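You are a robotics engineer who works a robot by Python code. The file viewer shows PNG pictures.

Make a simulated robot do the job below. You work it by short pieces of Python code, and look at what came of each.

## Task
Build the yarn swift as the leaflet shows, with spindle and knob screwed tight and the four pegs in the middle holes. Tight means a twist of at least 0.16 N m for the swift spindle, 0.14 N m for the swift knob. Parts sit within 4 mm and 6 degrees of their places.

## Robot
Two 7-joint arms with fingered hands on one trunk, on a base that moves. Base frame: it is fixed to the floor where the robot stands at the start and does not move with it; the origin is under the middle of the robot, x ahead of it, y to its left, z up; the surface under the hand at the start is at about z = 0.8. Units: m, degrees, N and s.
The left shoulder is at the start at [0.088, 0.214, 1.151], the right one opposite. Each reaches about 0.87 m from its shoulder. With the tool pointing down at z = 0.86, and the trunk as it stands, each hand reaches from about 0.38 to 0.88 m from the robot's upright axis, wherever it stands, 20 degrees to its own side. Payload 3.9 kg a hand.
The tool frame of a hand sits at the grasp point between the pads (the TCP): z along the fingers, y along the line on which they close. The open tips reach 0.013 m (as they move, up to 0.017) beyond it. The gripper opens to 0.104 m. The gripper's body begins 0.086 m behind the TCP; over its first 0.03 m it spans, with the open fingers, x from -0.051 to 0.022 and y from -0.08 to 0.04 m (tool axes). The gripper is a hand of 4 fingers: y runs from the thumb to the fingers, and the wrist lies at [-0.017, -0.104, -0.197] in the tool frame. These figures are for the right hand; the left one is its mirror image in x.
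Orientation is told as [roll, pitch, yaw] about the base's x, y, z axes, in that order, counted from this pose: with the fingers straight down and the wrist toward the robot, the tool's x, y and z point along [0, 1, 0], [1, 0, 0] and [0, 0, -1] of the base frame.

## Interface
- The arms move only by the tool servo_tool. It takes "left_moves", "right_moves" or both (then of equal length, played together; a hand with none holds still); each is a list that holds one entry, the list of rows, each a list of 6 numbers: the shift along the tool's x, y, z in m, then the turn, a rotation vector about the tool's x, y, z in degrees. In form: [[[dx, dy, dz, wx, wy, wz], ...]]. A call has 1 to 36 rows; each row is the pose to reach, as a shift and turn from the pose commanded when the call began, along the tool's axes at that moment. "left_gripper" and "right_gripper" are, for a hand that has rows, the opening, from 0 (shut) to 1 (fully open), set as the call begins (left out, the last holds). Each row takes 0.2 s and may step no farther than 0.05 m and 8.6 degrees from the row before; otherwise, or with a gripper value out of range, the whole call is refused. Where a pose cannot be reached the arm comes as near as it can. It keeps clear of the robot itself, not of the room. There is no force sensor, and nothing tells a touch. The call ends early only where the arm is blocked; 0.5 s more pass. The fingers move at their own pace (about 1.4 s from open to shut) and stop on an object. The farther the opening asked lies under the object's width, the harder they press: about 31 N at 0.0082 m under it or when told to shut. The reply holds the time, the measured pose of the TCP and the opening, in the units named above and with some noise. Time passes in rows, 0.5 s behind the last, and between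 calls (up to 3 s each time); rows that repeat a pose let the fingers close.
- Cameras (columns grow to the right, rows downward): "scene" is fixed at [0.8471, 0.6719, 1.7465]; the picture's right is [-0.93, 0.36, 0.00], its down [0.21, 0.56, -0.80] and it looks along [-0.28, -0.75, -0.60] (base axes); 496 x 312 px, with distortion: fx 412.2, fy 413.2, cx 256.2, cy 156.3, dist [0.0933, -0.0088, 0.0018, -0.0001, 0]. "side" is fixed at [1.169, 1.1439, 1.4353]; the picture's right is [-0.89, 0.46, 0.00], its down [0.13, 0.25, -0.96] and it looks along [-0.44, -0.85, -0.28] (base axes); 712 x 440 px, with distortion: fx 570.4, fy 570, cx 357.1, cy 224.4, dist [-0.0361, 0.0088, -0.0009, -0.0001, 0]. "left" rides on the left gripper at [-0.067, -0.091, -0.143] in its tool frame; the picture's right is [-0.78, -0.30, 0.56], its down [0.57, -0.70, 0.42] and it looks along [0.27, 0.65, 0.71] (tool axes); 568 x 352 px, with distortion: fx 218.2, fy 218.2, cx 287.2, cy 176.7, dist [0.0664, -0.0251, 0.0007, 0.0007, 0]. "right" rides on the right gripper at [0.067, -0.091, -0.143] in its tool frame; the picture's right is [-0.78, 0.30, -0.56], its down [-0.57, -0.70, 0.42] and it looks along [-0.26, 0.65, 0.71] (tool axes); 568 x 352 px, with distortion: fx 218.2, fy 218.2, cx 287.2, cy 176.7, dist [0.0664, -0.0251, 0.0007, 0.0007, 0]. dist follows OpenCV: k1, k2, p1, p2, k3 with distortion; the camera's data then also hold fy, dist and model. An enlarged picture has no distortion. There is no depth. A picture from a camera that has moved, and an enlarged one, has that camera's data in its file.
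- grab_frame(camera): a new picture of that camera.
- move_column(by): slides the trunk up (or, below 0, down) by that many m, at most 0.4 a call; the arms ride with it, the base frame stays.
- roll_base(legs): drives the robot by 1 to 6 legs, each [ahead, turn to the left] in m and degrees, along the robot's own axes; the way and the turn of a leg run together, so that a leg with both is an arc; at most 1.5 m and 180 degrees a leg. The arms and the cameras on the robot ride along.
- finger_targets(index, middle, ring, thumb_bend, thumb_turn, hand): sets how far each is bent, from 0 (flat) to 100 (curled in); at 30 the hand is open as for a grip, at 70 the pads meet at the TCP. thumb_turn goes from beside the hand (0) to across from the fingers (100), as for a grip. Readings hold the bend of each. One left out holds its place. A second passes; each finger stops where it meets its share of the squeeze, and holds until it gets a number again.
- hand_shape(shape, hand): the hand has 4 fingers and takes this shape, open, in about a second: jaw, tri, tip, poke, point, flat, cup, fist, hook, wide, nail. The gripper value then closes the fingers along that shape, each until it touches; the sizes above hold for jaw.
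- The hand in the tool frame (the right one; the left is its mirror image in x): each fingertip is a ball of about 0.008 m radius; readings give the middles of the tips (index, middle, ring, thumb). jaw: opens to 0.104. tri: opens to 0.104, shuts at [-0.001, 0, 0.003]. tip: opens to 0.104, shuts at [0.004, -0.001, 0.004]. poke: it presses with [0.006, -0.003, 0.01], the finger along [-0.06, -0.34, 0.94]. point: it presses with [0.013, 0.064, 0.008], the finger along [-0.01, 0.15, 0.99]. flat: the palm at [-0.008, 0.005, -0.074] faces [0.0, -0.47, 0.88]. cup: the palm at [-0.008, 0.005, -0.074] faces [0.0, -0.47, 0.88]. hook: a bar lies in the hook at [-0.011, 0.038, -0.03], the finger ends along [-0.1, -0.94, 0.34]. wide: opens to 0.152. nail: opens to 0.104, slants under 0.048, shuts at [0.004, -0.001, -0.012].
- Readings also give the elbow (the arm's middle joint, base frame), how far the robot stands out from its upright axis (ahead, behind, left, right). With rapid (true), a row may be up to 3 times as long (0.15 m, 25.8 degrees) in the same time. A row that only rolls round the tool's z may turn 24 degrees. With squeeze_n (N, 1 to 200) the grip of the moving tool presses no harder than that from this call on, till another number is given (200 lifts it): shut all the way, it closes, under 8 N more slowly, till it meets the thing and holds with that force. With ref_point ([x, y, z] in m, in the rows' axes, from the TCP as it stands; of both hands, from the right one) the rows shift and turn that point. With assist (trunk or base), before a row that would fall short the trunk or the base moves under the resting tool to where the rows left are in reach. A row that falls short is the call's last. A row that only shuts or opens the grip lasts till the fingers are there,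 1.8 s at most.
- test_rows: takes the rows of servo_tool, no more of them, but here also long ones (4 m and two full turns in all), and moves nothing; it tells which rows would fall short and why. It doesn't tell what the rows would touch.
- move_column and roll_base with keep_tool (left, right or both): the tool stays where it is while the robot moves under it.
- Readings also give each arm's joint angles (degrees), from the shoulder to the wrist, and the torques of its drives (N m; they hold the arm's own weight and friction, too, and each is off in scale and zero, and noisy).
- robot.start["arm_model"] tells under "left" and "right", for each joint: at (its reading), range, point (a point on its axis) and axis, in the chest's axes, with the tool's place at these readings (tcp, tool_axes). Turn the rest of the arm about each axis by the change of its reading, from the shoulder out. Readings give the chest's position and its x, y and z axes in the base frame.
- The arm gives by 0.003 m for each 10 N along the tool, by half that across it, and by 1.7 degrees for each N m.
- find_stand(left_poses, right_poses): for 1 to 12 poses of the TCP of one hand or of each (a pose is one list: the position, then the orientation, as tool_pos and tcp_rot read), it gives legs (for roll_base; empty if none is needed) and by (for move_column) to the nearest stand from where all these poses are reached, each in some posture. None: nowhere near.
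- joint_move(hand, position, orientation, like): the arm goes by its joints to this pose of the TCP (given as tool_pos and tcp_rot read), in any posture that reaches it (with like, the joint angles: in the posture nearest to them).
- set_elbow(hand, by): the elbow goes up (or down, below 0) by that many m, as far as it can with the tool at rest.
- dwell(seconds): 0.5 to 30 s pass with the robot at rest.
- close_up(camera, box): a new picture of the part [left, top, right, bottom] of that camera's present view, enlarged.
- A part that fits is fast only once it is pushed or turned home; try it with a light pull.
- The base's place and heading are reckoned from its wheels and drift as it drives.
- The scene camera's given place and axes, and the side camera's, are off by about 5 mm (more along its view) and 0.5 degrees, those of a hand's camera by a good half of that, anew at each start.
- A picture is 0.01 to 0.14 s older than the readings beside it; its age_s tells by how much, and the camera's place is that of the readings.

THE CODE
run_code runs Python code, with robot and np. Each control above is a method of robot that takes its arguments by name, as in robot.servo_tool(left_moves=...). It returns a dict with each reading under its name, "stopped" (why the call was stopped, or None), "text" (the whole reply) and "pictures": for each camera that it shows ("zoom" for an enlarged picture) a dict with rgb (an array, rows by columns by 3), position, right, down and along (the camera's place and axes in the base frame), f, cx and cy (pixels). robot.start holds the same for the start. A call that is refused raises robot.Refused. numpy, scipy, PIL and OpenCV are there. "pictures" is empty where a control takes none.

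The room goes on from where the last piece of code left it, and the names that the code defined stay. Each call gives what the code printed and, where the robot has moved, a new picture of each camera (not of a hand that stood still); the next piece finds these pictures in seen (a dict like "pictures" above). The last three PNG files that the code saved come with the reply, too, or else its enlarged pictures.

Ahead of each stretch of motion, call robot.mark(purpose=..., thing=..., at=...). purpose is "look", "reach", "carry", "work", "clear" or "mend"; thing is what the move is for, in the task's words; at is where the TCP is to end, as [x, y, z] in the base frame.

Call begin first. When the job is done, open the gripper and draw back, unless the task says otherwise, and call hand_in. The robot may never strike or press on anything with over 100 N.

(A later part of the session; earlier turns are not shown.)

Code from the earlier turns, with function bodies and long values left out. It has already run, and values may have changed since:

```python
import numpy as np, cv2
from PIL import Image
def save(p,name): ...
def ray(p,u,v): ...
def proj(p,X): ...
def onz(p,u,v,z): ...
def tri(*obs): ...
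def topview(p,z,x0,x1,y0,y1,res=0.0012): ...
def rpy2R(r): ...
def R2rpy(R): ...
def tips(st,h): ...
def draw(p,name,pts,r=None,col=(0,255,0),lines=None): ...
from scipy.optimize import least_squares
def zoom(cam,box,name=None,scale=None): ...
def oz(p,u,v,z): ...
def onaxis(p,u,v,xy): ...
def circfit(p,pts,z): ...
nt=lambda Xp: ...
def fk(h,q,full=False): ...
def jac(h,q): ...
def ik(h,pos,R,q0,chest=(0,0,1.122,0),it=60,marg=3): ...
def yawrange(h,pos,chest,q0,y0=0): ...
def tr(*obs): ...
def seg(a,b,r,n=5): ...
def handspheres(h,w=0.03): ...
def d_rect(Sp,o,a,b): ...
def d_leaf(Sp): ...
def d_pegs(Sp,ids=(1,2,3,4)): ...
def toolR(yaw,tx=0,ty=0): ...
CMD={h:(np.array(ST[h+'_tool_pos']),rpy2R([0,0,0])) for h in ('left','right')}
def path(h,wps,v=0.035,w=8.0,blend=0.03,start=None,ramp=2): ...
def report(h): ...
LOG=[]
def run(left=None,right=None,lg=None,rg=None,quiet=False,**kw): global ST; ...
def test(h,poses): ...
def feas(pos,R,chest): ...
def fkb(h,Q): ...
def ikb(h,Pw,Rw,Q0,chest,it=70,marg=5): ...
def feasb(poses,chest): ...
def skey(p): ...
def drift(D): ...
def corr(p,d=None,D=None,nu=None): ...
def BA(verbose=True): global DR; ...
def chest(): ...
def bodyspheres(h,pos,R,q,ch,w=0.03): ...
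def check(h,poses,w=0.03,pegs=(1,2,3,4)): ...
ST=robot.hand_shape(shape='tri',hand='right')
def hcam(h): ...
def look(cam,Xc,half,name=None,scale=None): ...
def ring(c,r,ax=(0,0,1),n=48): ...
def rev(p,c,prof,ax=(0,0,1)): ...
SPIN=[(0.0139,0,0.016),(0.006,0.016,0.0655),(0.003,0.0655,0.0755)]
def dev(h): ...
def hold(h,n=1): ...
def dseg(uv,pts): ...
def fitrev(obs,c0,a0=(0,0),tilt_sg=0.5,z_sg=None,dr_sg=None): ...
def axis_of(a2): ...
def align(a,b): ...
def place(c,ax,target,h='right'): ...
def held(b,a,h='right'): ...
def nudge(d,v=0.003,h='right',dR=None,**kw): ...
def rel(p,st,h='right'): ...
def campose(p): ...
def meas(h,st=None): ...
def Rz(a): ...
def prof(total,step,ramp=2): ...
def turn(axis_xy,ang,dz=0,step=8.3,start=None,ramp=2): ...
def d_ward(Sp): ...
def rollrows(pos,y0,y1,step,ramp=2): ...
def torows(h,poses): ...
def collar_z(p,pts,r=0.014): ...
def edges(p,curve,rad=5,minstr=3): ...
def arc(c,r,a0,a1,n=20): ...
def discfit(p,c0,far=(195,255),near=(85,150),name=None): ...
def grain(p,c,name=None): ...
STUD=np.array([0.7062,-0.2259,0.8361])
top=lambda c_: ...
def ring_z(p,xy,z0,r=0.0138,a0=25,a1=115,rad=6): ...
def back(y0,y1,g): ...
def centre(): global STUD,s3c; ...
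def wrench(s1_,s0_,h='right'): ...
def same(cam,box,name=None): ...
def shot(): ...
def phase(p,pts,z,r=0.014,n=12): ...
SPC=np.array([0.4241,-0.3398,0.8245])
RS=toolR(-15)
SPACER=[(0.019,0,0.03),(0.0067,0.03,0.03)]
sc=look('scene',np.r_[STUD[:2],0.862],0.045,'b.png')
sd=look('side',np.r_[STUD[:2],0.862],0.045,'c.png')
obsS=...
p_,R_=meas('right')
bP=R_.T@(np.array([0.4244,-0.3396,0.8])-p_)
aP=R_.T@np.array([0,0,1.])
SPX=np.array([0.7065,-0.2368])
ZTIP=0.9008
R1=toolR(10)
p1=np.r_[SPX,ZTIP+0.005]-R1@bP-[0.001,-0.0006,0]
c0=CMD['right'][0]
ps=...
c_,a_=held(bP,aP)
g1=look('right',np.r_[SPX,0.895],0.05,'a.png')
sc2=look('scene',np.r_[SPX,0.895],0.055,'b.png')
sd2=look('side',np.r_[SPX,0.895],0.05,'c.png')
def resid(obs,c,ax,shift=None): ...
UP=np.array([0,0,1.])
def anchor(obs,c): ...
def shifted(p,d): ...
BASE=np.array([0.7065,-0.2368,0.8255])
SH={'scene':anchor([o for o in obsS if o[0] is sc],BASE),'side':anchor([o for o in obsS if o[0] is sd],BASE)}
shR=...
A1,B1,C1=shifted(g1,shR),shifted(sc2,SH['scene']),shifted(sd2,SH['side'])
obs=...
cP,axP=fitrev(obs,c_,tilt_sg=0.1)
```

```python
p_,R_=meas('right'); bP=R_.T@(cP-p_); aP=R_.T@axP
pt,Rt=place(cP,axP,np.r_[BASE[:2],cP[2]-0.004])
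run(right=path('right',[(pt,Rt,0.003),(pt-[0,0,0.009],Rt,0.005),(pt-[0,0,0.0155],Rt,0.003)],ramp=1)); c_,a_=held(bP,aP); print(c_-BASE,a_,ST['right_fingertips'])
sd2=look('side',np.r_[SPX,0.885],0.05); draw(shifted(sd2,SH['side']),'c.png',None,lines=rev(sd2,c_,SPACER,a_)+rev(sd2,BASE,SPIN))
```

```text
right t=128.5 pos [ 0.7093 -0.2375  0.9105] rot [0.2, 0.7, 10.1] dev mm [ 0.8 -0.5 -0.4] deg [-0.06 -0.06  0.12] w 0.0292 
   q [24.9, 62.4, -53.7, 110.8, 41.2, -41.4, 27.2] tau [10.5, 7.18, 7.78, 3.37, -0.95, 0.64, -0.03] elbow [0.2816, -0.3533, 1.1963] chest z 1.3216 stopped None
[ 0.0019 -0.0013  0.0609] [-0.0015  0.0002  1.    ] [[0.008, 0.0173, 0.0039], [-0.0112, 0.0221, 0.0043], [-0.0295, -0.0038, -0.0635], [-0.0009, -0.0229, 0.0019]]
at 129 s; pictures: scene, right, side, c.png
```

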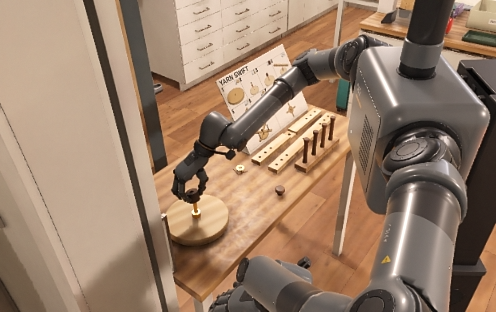

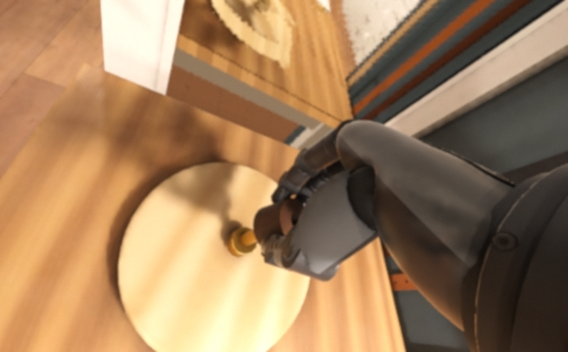

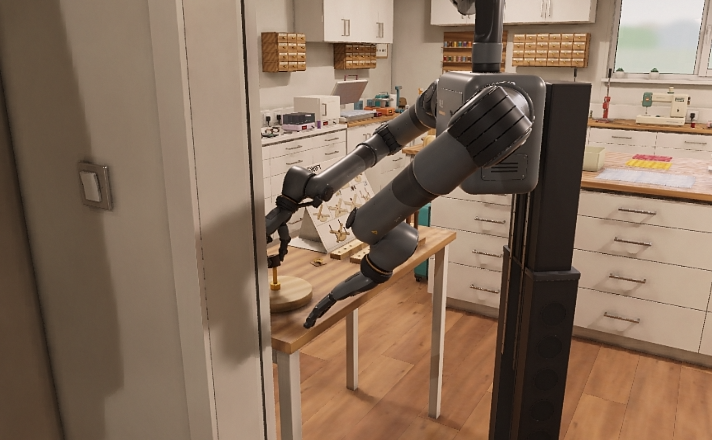

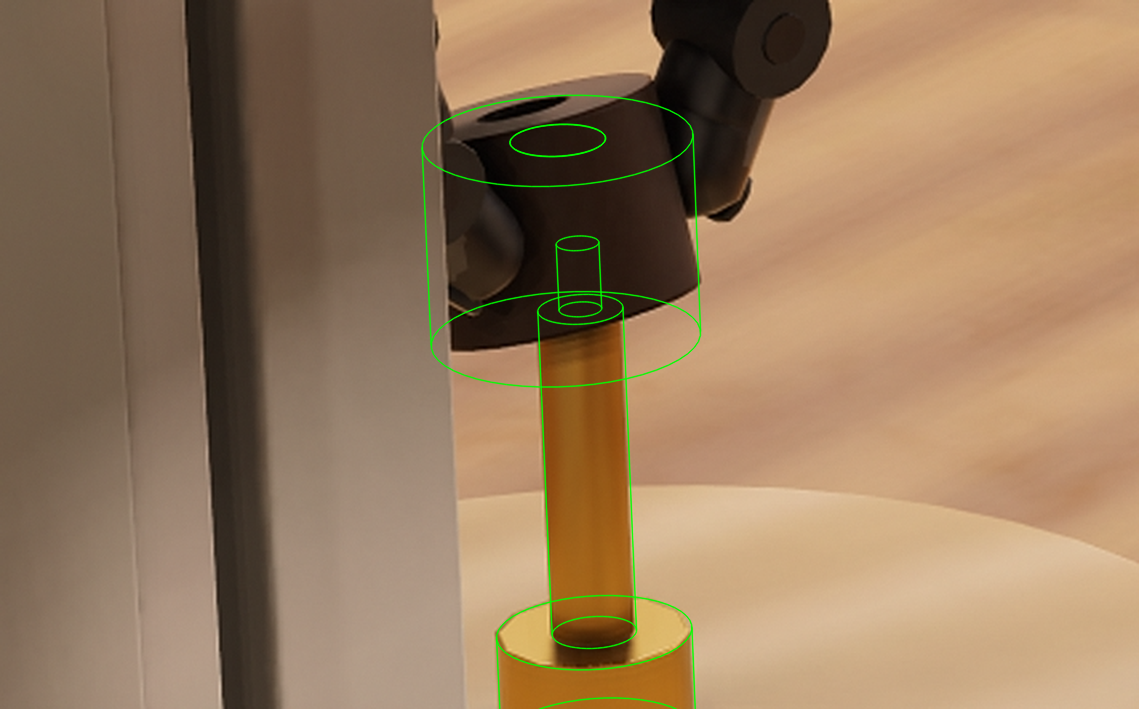

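```python
g1=look('right',np.r_[SPX,0.89],0.045,'a.png'); sc2=look('scene',np.r_[SPX,0.89],0.045,'b.png'); draw(sd2,'c.png',None)
```

```text
at 129 s; pictures: a.png, b.png, c.png
```

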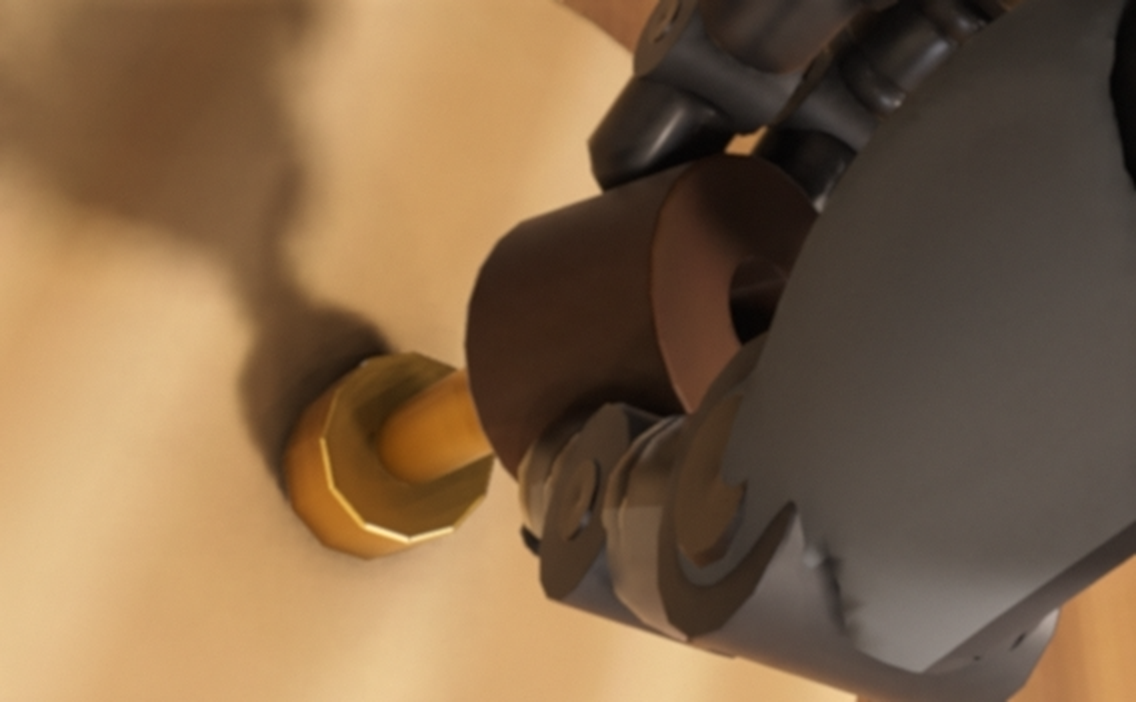

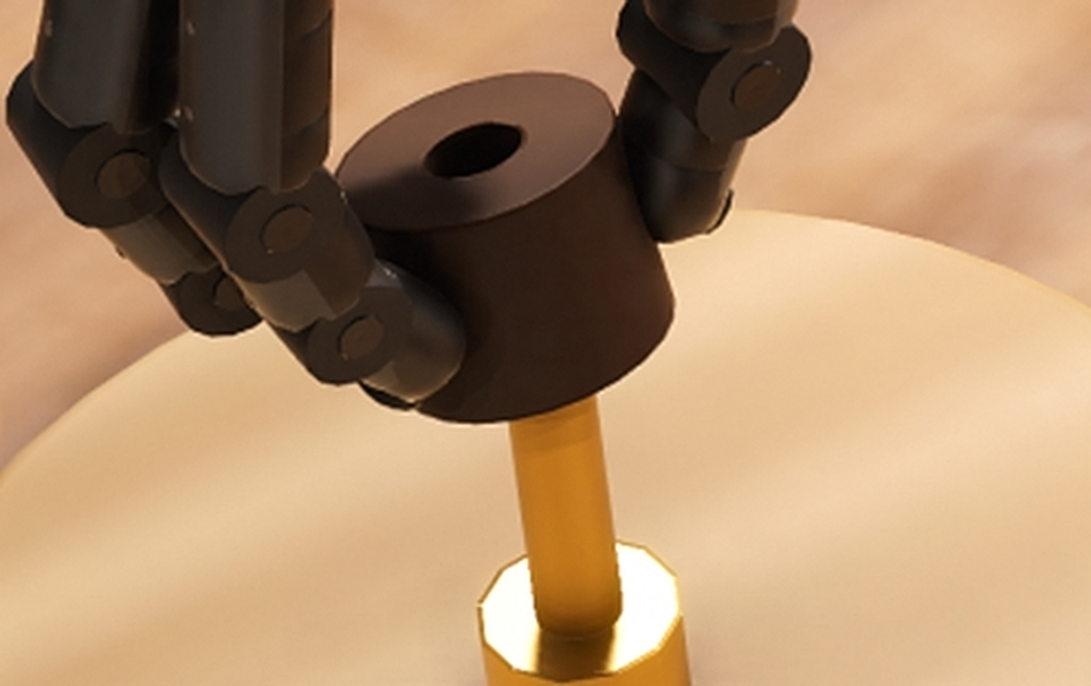

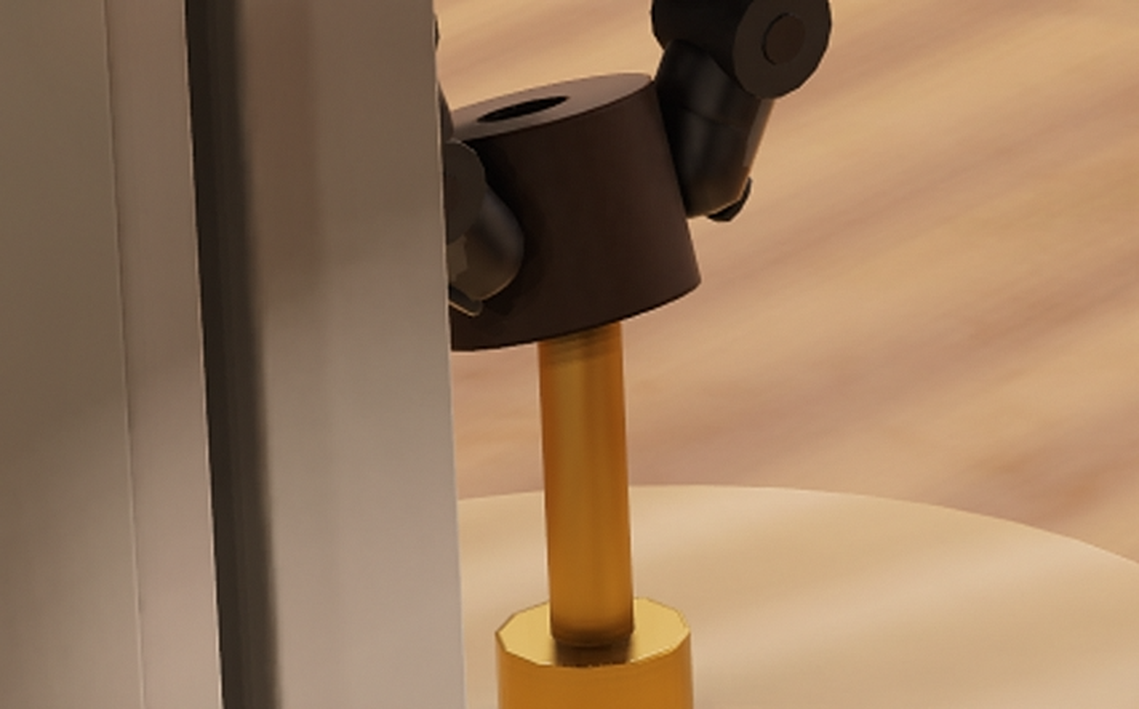

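```python
shR=anchor([(g1,'ring',0.014,0.016,[(368,356),(333,388),(319,437),(328,489),(363,527),(410,541),(456,529),(487,495),(413,352)],2),(g1,'ring',0.014,0,[(283,456),(291,506),(323,545),(367,559)],2),(g1,'sil',0.006,0,[(420,392),(460,370),(440,477),(490,454)],2)],BASE)
A1,B1,C1=shifted(g1,shR),shifted(sc2,SH['scene']),shifted(sd2,SH['side'])
obs=[(A1,'ring',0.019,0.03,[(660,215),(650,280),(662,355),(690,412),(735,153),(785,173),(817,208)],2),(A1,'ring',0.019,0,[(497,243),(470,300),(466,360),(480,425),(505,468)],2),(A1,'sil',0.019,0,[(560,208),(640,178)],2),
(B1,'pt',0,0.03,[(474,150)],1),(B1,'ring',0.019,0.03,[(345,158),(420,98),(530,72),(600,88),(614,118),(560,185),(480,221),(400,232)]),(B1,'ring',0.019,0,[(440,419),(480,423),(560,409),(630,372),(672,322)]),
(C1,'pt',0,0.03,[(524,110)],1),(C1,'ring',0.019,0,[(465,351),(540,342),(620,321),(680,297)]),(C1,'sil',0.019,0,[(660,115),(697,268)])]
cP,axP=fitrev(obs,np.r_[BASE[:2],0.891],(0.18,-0.2),tilt_sg=0.3); print('offset',cP[:2]-BASE[:2],cP[2]-ZTIP)
draw(A1,'a.png',None,lines=rev(A1,cP,SPACER,axP)+rev(A1,BASE,SPIN)); draw(C1,'c.png',None,lines=rev(C1,cP,SPACER,axP)+rev(C1,BASE,SPIN))
```

```text
right shift mm [-0.69 -0.22] rms 0.82
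fit [ 0.7076 -0.2378  0.8904] axis [ 0.1186 -0.2387  0.9638] tilt 15.5 dr -0.00 rms 0.86 sd mm [0.14 0.13 0.1 ] deg [0.3 0.3]
offset [ 0.0011 -0.001 ] -0.010370143840503276
at 129 s; pictures: a.png, c.png
```

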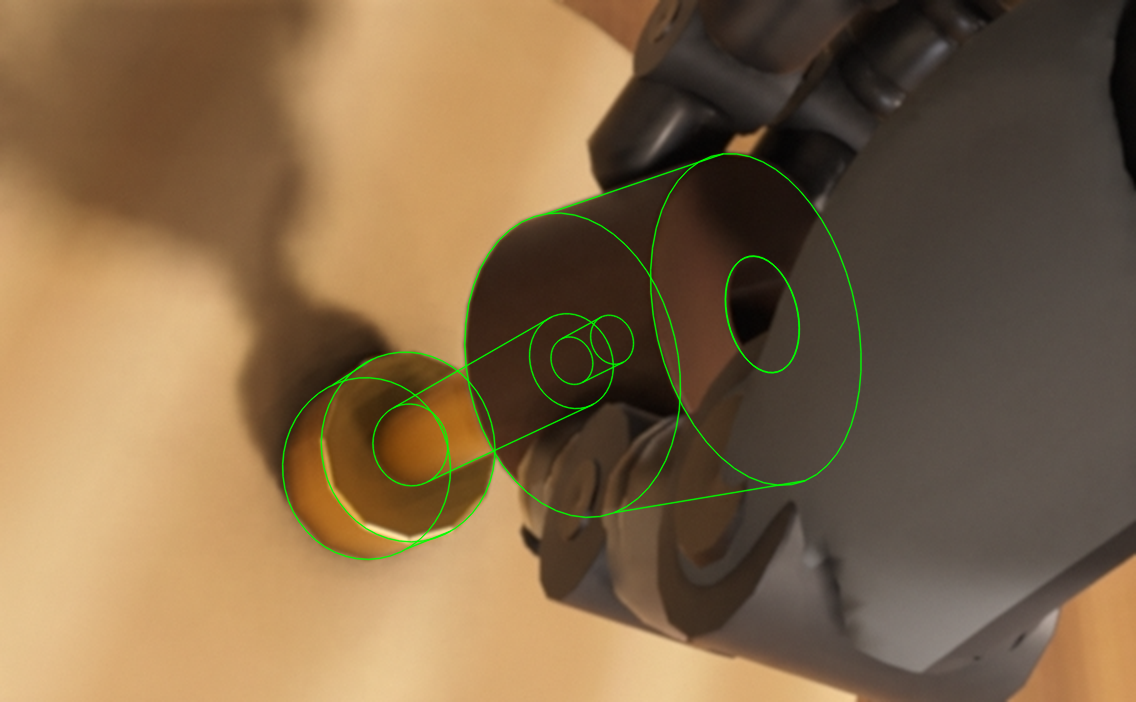

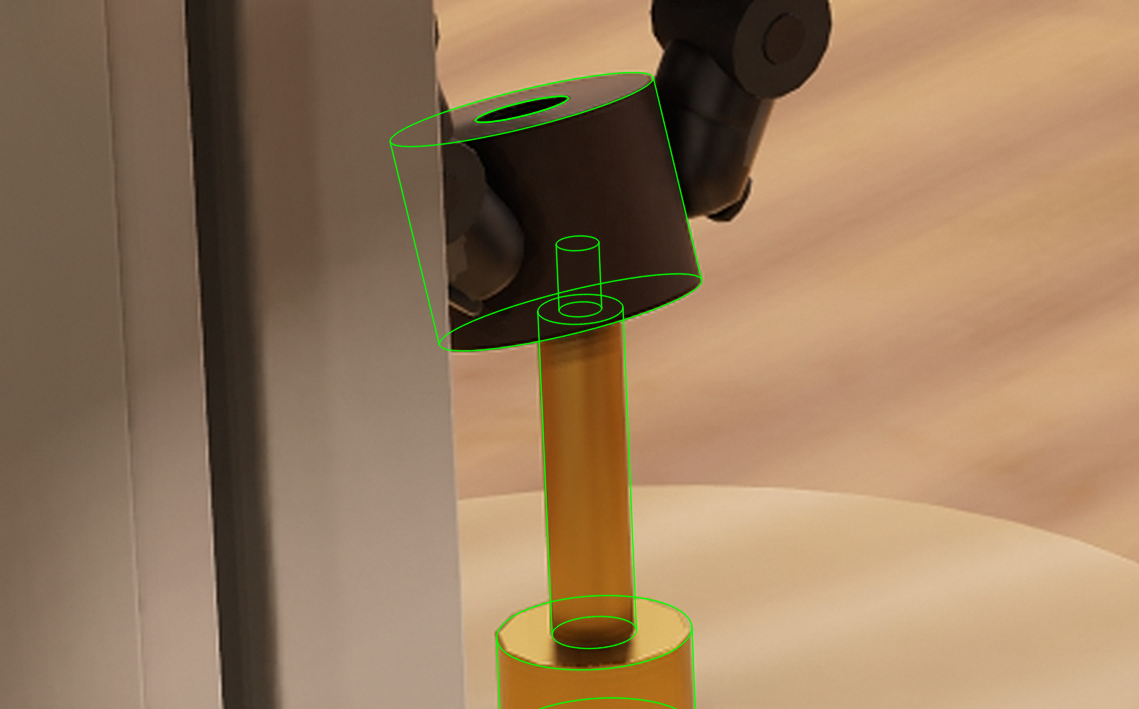

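```python
p_,R_=meas('right'); bP=R_.T@(cP-p_); aP=R_.T@axP
pt,Rt=place(cP,axP,np.r_[BASE[:2],cP[2]+0.0015])
robot.mark(purpose='mend',thing='swift spacer',at=pt.tolist())
run(right=path('right',[(pt,Rt,0.003)],w=3.5,ramp=1)); c_,a_=held(bP,aP); print(c_-BASE,a_,ST['right_fingertips'])
g1=look('right',np.r_[SPX,0.89],0.045,'a.png'); sc2=look('scene',np.r_[SPX,0.89],0.045,'b.png'); sd2=look('side',np.r_[SPX,0.885],0.05,'c.png')
```

```text
right t=130.0 pos [ 0.7057 -0.2315  0.9116] rot [-14.6, -3.5, 10.0] dev mm [ 0.8 -0.3 -0.2] deg [-0.03  0.08 -0.35] w 0.0273 
   q [17.8, 57.7, -53.3, 114.0, 11.7, -47.2, 36.2] tau [9.62, 5.77, 7.81, 4.81, -1.2, 0.56, -0.03] elbow [0.2672, -0.3422, 1.1625] chest z 1.3217 stopped None
[-0.0002  0.0002  0.0666] [ 0.0019 -0.0008  1.    ] [[0.0089, 0.0194, 0.0025], [-0.0105, 0.0218, 0.0041], [-0.0295, -0.0038, -0.0635], [0.0, -0.0229, 0.0021]]
at 130 s; pictures: scene, right, side, a.png, b.png, c.png
```

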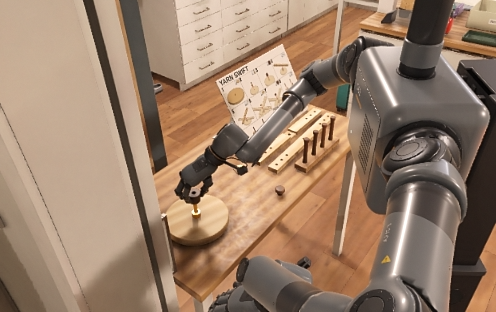

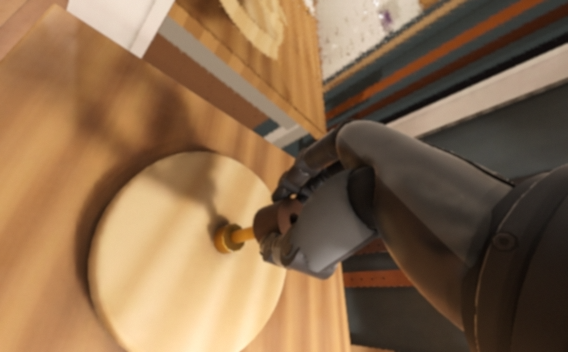

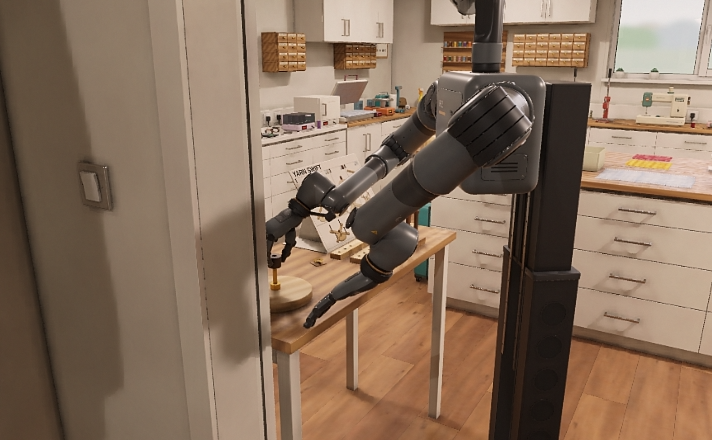

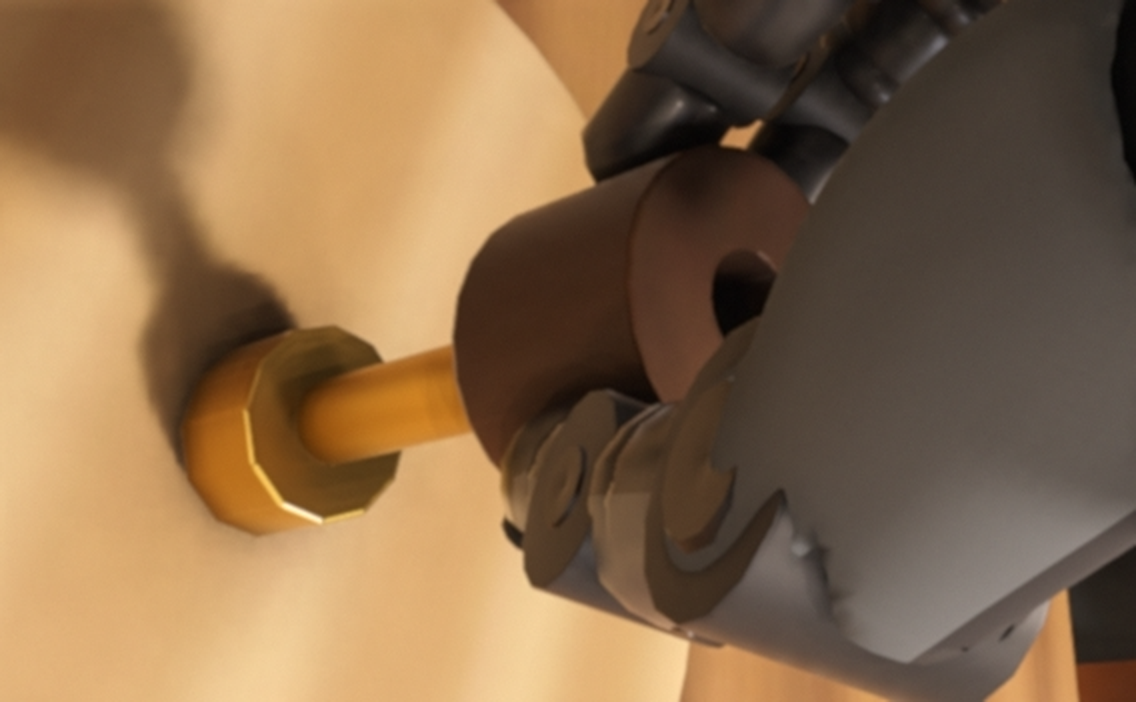

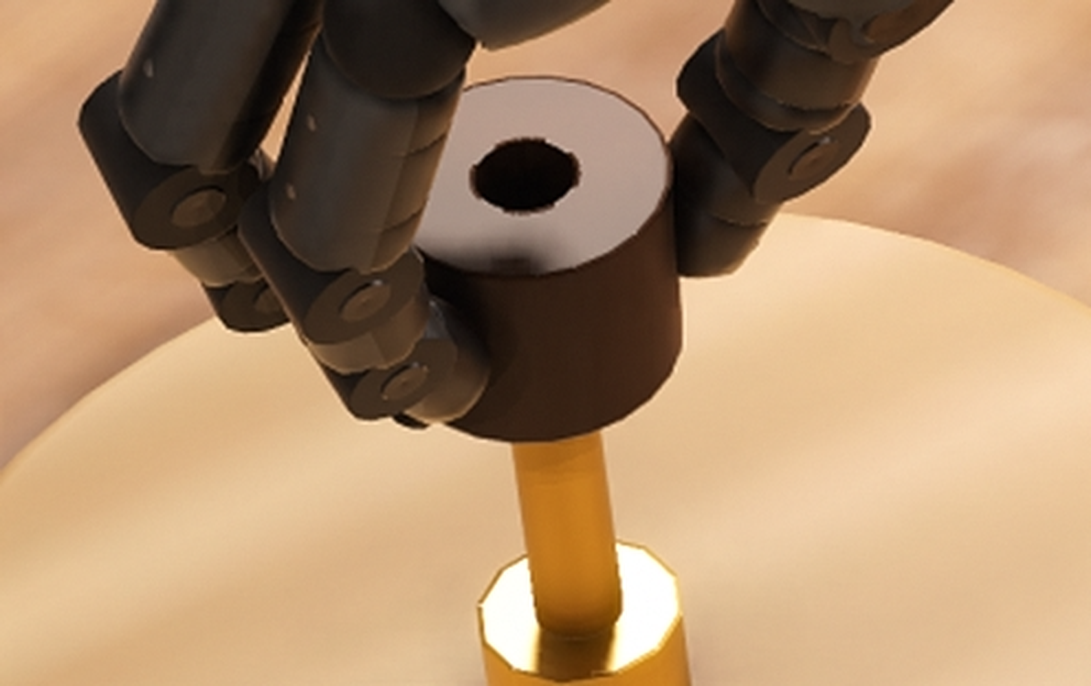

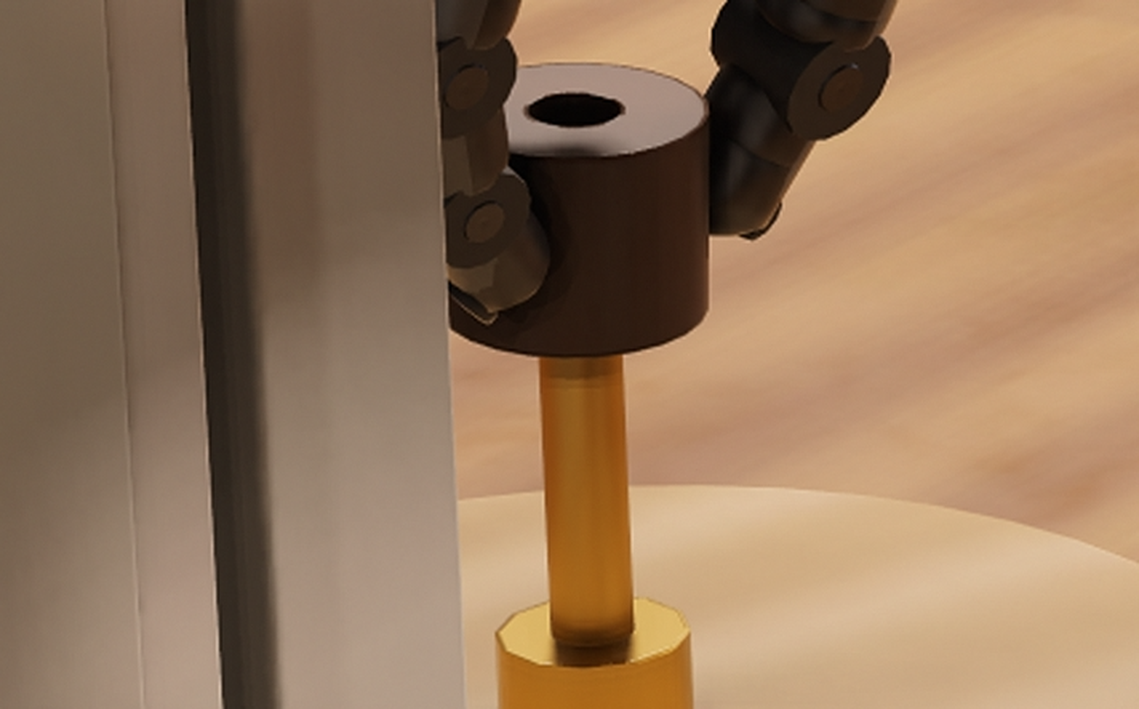

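```python
shR=anchor([(g1,'ring',0.014,0.016,[(288,331),(256,363),(243,412),(251,463),(281,505),(323,523),(364,515),(393,480),(333,326),(376,348)],2),(g1,'ring',0.014,0,[(181,430),(189,480),(218,519),(258,535)],2),(g1,'sil',0.006,0,[(360,368),(445,346),(380,455),(465,434)],2)],BASE)
A1,B1,C1=shifted(g1,shR),shifted(sc2,SH['scene']),shifted(sd2,SH['side'])
obs=[(A1,'ring',0.019,0.03,[(640,203),(628,275),(638,350),(662,400),(720,146),(770,160),(808,200)],2),(A1,'ring',0.019,0,[(488,238),(459,293),(454,350),(470,425),(495,462)],2),(A1,'sil',0.019,0,[(550,200),(630,169)],2),
(B1,'pt',0,0.03,[(525,176)],1),(B1,'ring',0.019,0.03,[(470,84),(540,75),(620,96),(668,160),(650,218),(590,261),(510,277),(440,263)]),(B1,'ring',0.019,0,[(470,435),(530,442),(610,426),(670,375)]),
(C1,'pt',0,0.03,[(575,110)],1),(C1,'ring',0.019,0,[(470,340),(530,354),(590,357),(660,346),(700,325)]),(C1,'sil',0.019,0,[(709,130),(709,290)])]
cP,axP=fitrev(obs,c_,tilt_sg=0.3); print('offset',cP[:2]-BASE[:2],cP[2]-ZTIP)
```

```text
right shift mm [-0.58 -0.38] rms 0.69
fit [ 0.7075 -0.2365  0.8916] axis [-0.0352  0.0347  0.9988] tilt 2.8 dr -0.00 rms 0.72 sd mm [0.14 0.14 0.09] deg [0.3 0.3]
offset [0.001  0.0003] -0.009234068589241251
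at 130 s; pictures: none, as the robot has not moved
```

```python
def curve(p,c,ax,kind,r,z,rng):
    p=corr(p); v=p['position']-c; v=v-ax*(v@ax); v/=np.linalg.norm(v); w=np.cross(ax,v)
    if kind=='ring':
        th=np.radians(np.linspace(*rng,14)); return c+ax*z+r*(np.outer(np.cos(th),v)+np.outer(np.sin(th),w))
    return c+np.outer(np.linspace(*z,10),ax)+rng*r*w
def autoobs(specs,c,ax,rad,minstr=3):
    obs=[]
    for p,kind,r,z,rng in specs:
        E=edges(p,curve(p,c,ax,kind,r,z,rng),rad*corr(p)['f']/((c-corr(p)['position'])@corr(p)['along']),minstr)
        if len(E): obs.append((p,kind,r,z,E,2 if p['cam']=='right' else 1.5))
    return obs
def showobs(obs,names):
    pics=[]
    for o in obs:
        if not any(o[0] is q for q in pics): pics.append(o[0])
    for p,n in zip(pics,names):
        draw(p,n,None); im=np.array(Image.open(n))
        for o in obs:
            if o[0] is p:
                for q in o[4]: cv2.circle(im,tuple(np.round(q).astype(int).tolist()),2,(0,255,0),-1)
        save(im,n)
def autofit(specs,c,ax,rads=(0.002,0.001),**kw):
    for rad in rads:
        obs=autoobs(specs,c,ax,rad); c,ax=fitrev(obs,c,ax[:2],**kw)
    return c,ax,obs
def anchorR(p,ztop=0.04):
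    sh=np.zeros(3)
    for rad in (0.002,0.0012):
        q=shifted(p,sh); obs=autoobs([(q,'sil',0.006,(0.024,ztop),1),(q,'sil',0.006,(0.024,ztop),-1),(q,'ring',0.0137,0,(-70,70)),(q,'ring',0.0137,0.016,(-70,70))],BASE,UP,rad,2)
        sh=sh+anchor(obs,BASE)
    return shifted(p,sh)
p_,R_=meas('right'); bP=R_.T@(cP-p_); aP=R_.T@axP
pt,Rt=place(cP,axP,np.r_[BASE[:2],cP[2]-0.0003])
run(right=path('right',[(pt,Rt,0.003)],w=3,ramp=1)); c_,a_=held(bP,aP)
def spacer_now(c_,a_):
    A1=anchorR(look('right',np.r_[SPX,0.885],0.045)); B1=shifted(look('scene',np.r_[SPX,0.89],0.045),SH['scene']); C1=shifted(look('side',np.r_[SPX,0.885],0.05),SH['side'])
    specs=[(A1,'ring',0.0189,0,(-40,75)),(A1,'ring',0.0189,0,(-75,40)),(A1,'ring',0.0189,0.03,(-50,50)),(B1,'ring',0.0189,0,(-25,75)),(B1,'ring',0.0189,0.03,(115,190)),(B1,'ring',0.0189,0.03,(-20,60)),(C1,'ring',0.0189,0,(-50,75)),(C1,'sil',0.019,(0.002,0.01),1),(C1,'ring',0.0189,0.03,(120,200))]
    c,a,obs=autofit(specs,c_,a_,tilt_sg=0.1); showobs(obs,['a.png','b.png','c.png']); print('offset mm',(c[:2]-BASE[:2])*1000,'z',c[2]); return c,a
cP,axP=spacer_now(c_,a_)
```

```text
right t=130.8 pos [ 0.7054 -0.2324  0.9112] rot [-12.3, -2.1, 9.9] dev mm [ 0.8 -0.3 -0.6] deg [-0.13 -0.14 -0.34] w 0.0273 
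   q [19.2, 58.5, -53.5, 114.0, 16.6, -47.3, 34.8] tau [10.02, 6.54, 7.37, 5.45, -1.15, 0.53, -0.02] elbow [0.2711, -0.3415, 1.1686] chest z 1.3217 stopped None
right shift mm [-0.78  0.8 ] rms 2.08
right shift mm [-0.01  0.18] rms 1.51
fit [ 0.706  -0.2371  0.8902] axis [-0.0084 -0.0004  1.    ] tilt 0.5 dr 0.01 rms 1.29 sd mm [0.07 0.1  0.06] deg [0.2 0.1]
fit [ 0.7059 -0.2373  0.8901] axis [-0.0044  0.0011  1.    ] tilt 0.3 dr 0.01 rms 0.90 sd mm [0.07 0.11 0.07] deg [0.2 0.1]
offset mm [-0.6169 -0.5051] z 0.8900929394072256
at 131 s; pictures: scene, side, a.png, b.png, c.png
```

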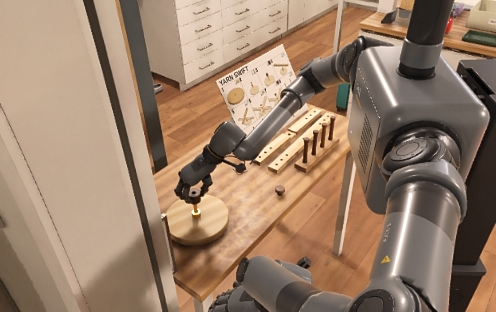

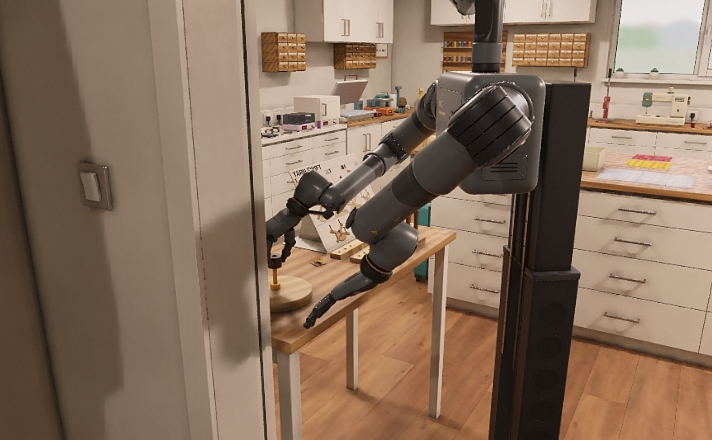

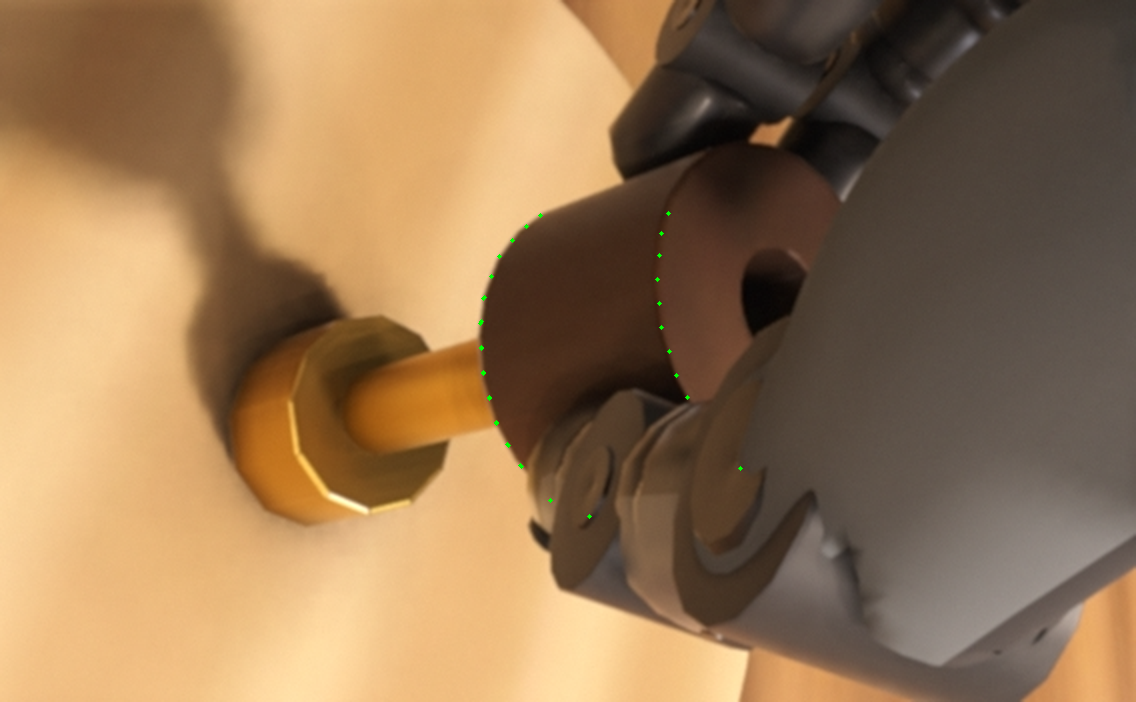

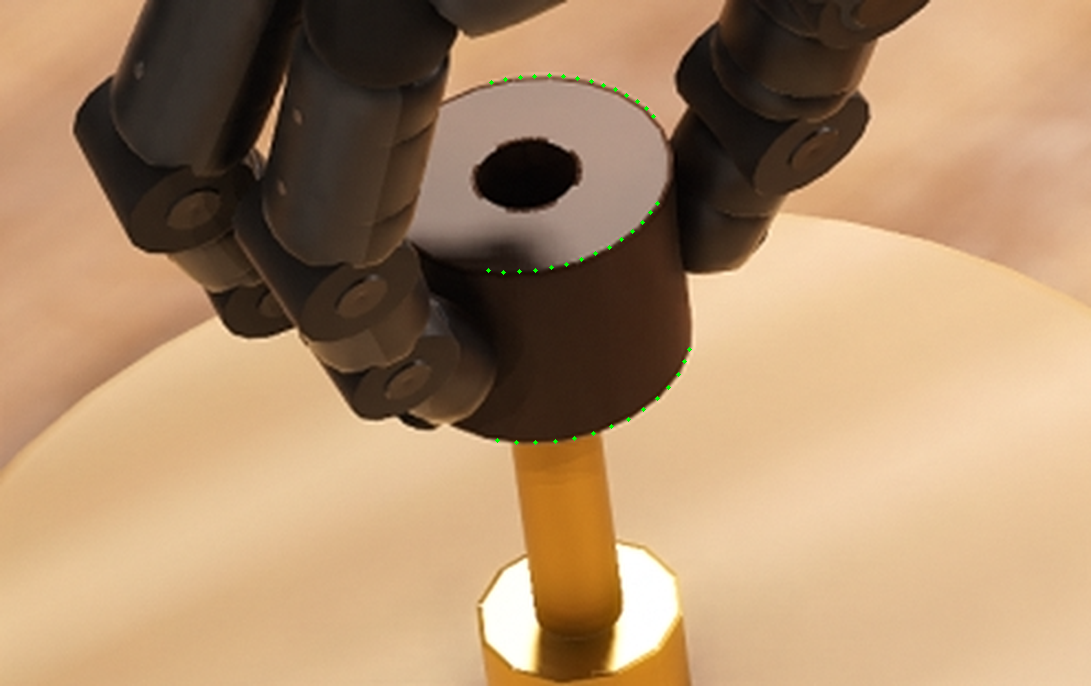

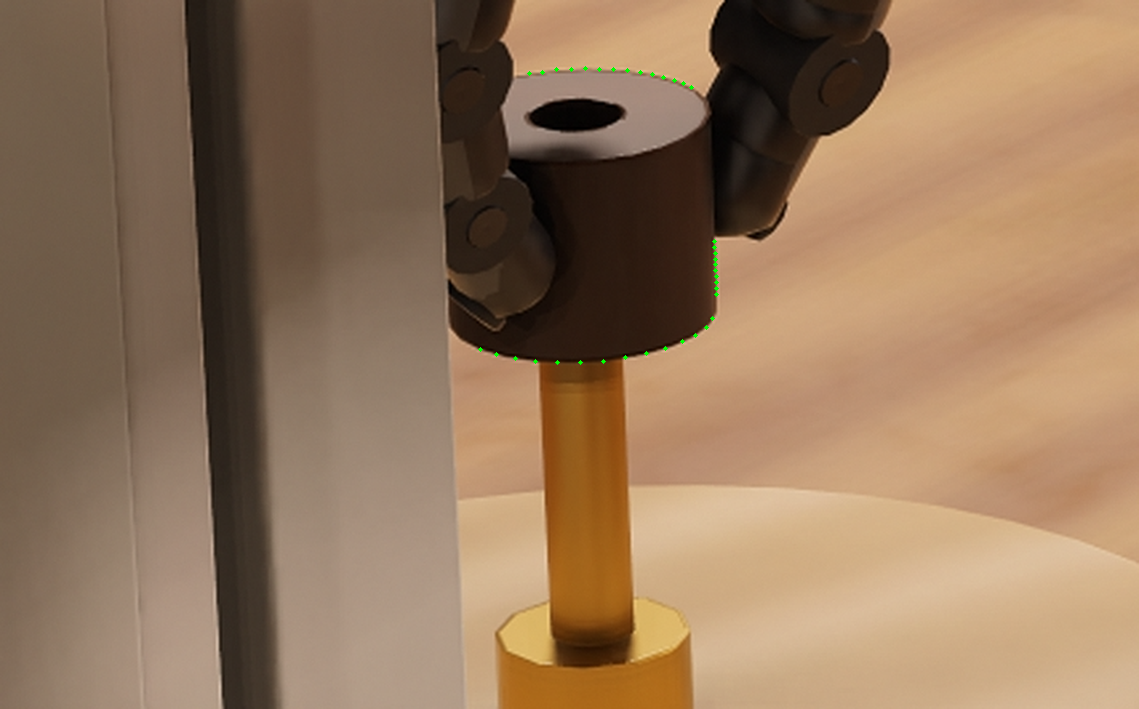

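```python
p_,R_=meas('right'); bP=R_.T@(cP-p_); aP=R_.T@axP
robot.mark(purpose='carry',thing='swift spacer',at=(CMD['right'][0]-[0,0,0.049]).tolist())
pc,Rc=CMD['right']
run(right=[(pc+[0.0002,0.0004,z_],Rc) for z_ in (-0.001,-0.003,-0.005)]); c_,a_=held(bP,aP); print(c_-BASE,ST['right_fingertips'])
cP,axP=spacer_now(c_,a_)
```

```text
right t=131.7 pos [ 0.7057 -0.2322  0.9063] rot [-12.3, -2.1, 9.9] dev mm [ 0.9 -0.5 -0.4] deg [-0.13 -0.12 -0.33] w 0.0275 
   q [19.1, 58.0, -53.7, 113.2, 16.1, -46.9, 34.8] tau [9.78, 5.58, 8.05, 4.77, -1.25, 0.57, 0.02] elbow [0.2716, -0.3401, 1.1666] chest z 1.3217 stopped None
[-0.0004 -0.0003  0.0597] [[0.0089, 0.0194, 0.0025], [-0.011, 0.0219, 0.0044], [-0.0295, -0.0038, -0.0635], [0.0, -0.0229, 0.0021]]
right shift mm [-0.54 -0.25] rms 2.19
right shift mm [-0.05  0.13] rms 1.35
fit [ 0.7065 -0.2374  0.8865] axis [-0.0043  0.0034  1.    ] tilt 0.3 dr 0.00 rms 1.54 sd mm [0.08 0.11 0.07] deg [0.2 0.1]
fit [ 0.7065 -0.2373  0.8865] axis [-0.0041  0.0029  1.    ] tilt 0.3 dr 0.01 rms 1.06 sd mm [0.08 0.11 0.07] deg [0.2 0.1]
offset mm [-0.002  -0.5388] z 0.8864931454008129
at 132 s; pictures: scene, right, side, a.png, b.png, c.png
```

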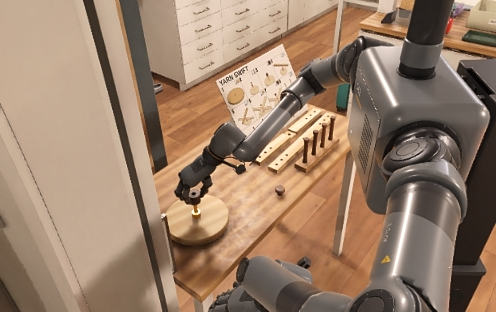

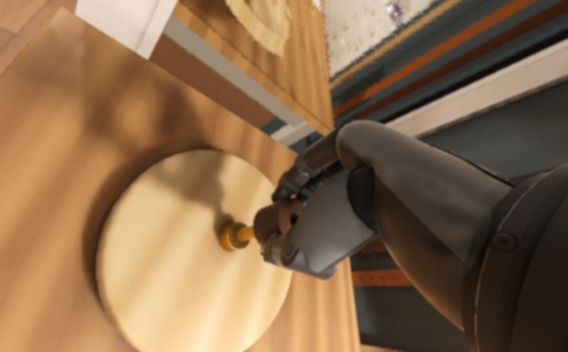

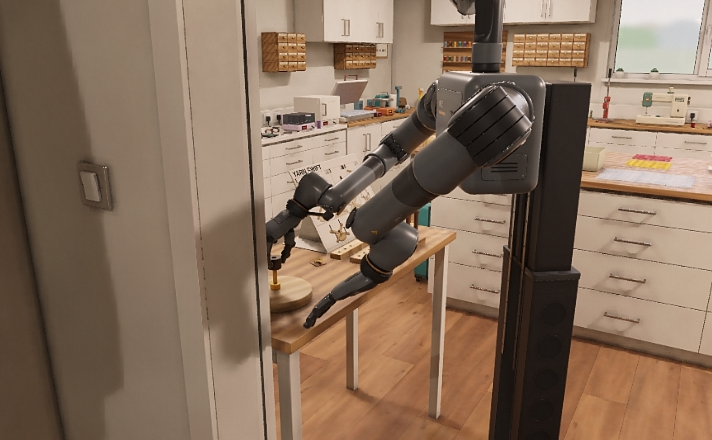

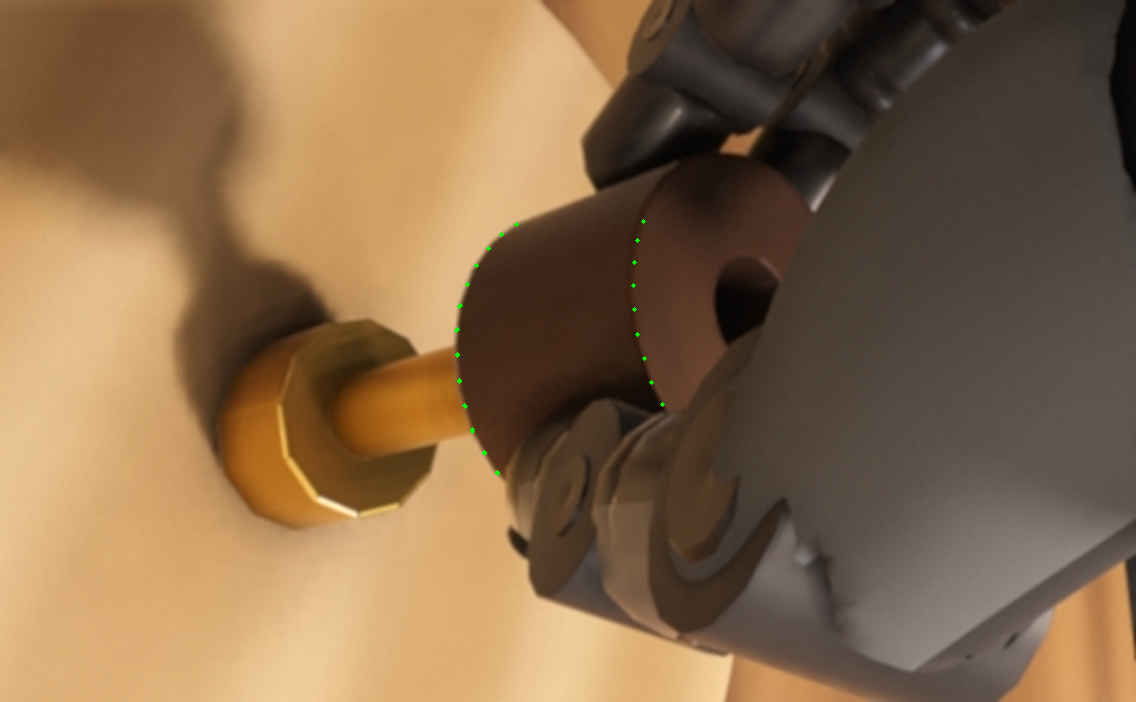

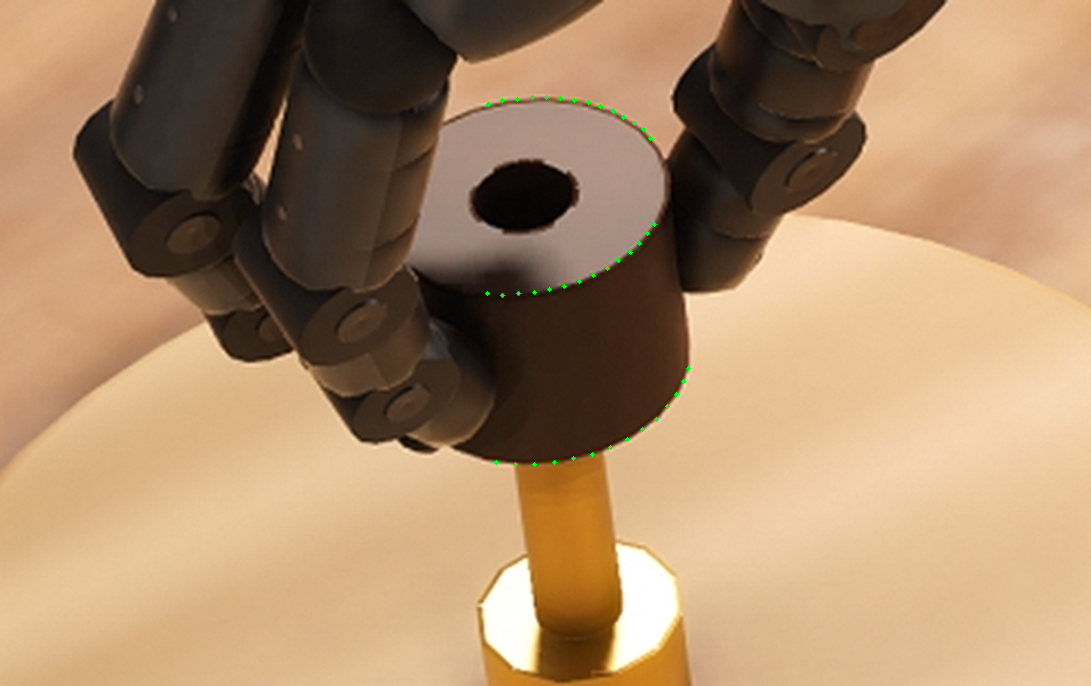

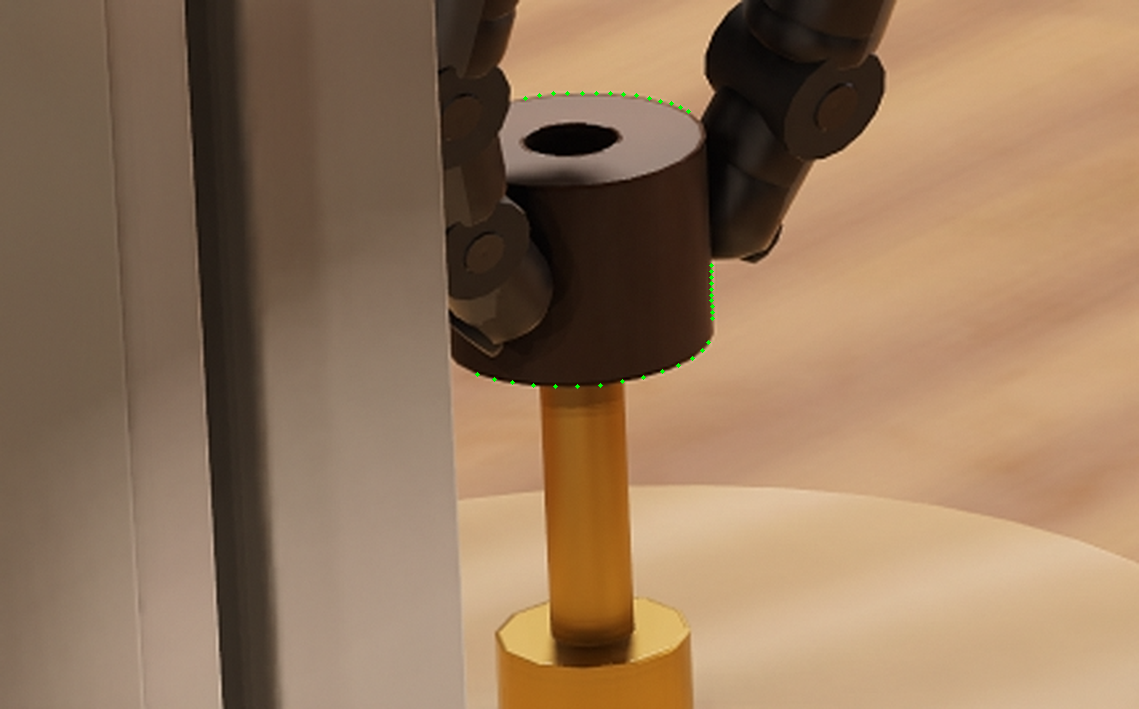

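```python
pc,Rc=CMD['right']; s0=LOG[-1]
run(right=path('right',[(pc+[-0.0002,0.0003,-0.039],Rc,0.009),(pc+[-0.0002,0.0003,-0.0465],Rc,0.003)],ramp=1)); c_,a_=held(bP,aP); print(c_-BASE,ST['right_fingertips'],wrench(LOG[-1],s0))
sd2=look('side',np.r_[SPX,0.862],0.05); draw(shifted(sd2,SH['side']),'c.png',None,lines=rev(sd2,BASE+[0,0,0.016],SPACER)+rev(sd2,BASE,SPIN))
```

```text
right t=133.4 pos [ 0.7054 -0.2323  0.8633] rot [-12.5, -2.1, 10.0] dev mm [ 0.8 -0.9  3. ] deg [-0.25 -0.2  -0.28] w 0.0275 
   q [17.0, 53.2, -55.1, 105.9, 11.2, -42.3, 35.0] tau [8.32, 5.01, 6.54, 4.94, -0.88, 0.58, 0.1] elbow [0.2713, -0.3253, 1.1427] chest z 1.3217 stopped None
[-0.0006 -0.0005  0.0167] [[0.0089, 0.0194, 0.0025], [-0.011, 0.0219, 0.0044], [-0.0295, -0.0038, -0.0635], [0.0, -0.0229, 0.0021]] (array([-1.3,  1.6, -1.6]), array([-0.01, -0.03, -0.03]), array([1.55, 0.11]))
at 133 s; pictures: scene, right, side, c.png
```

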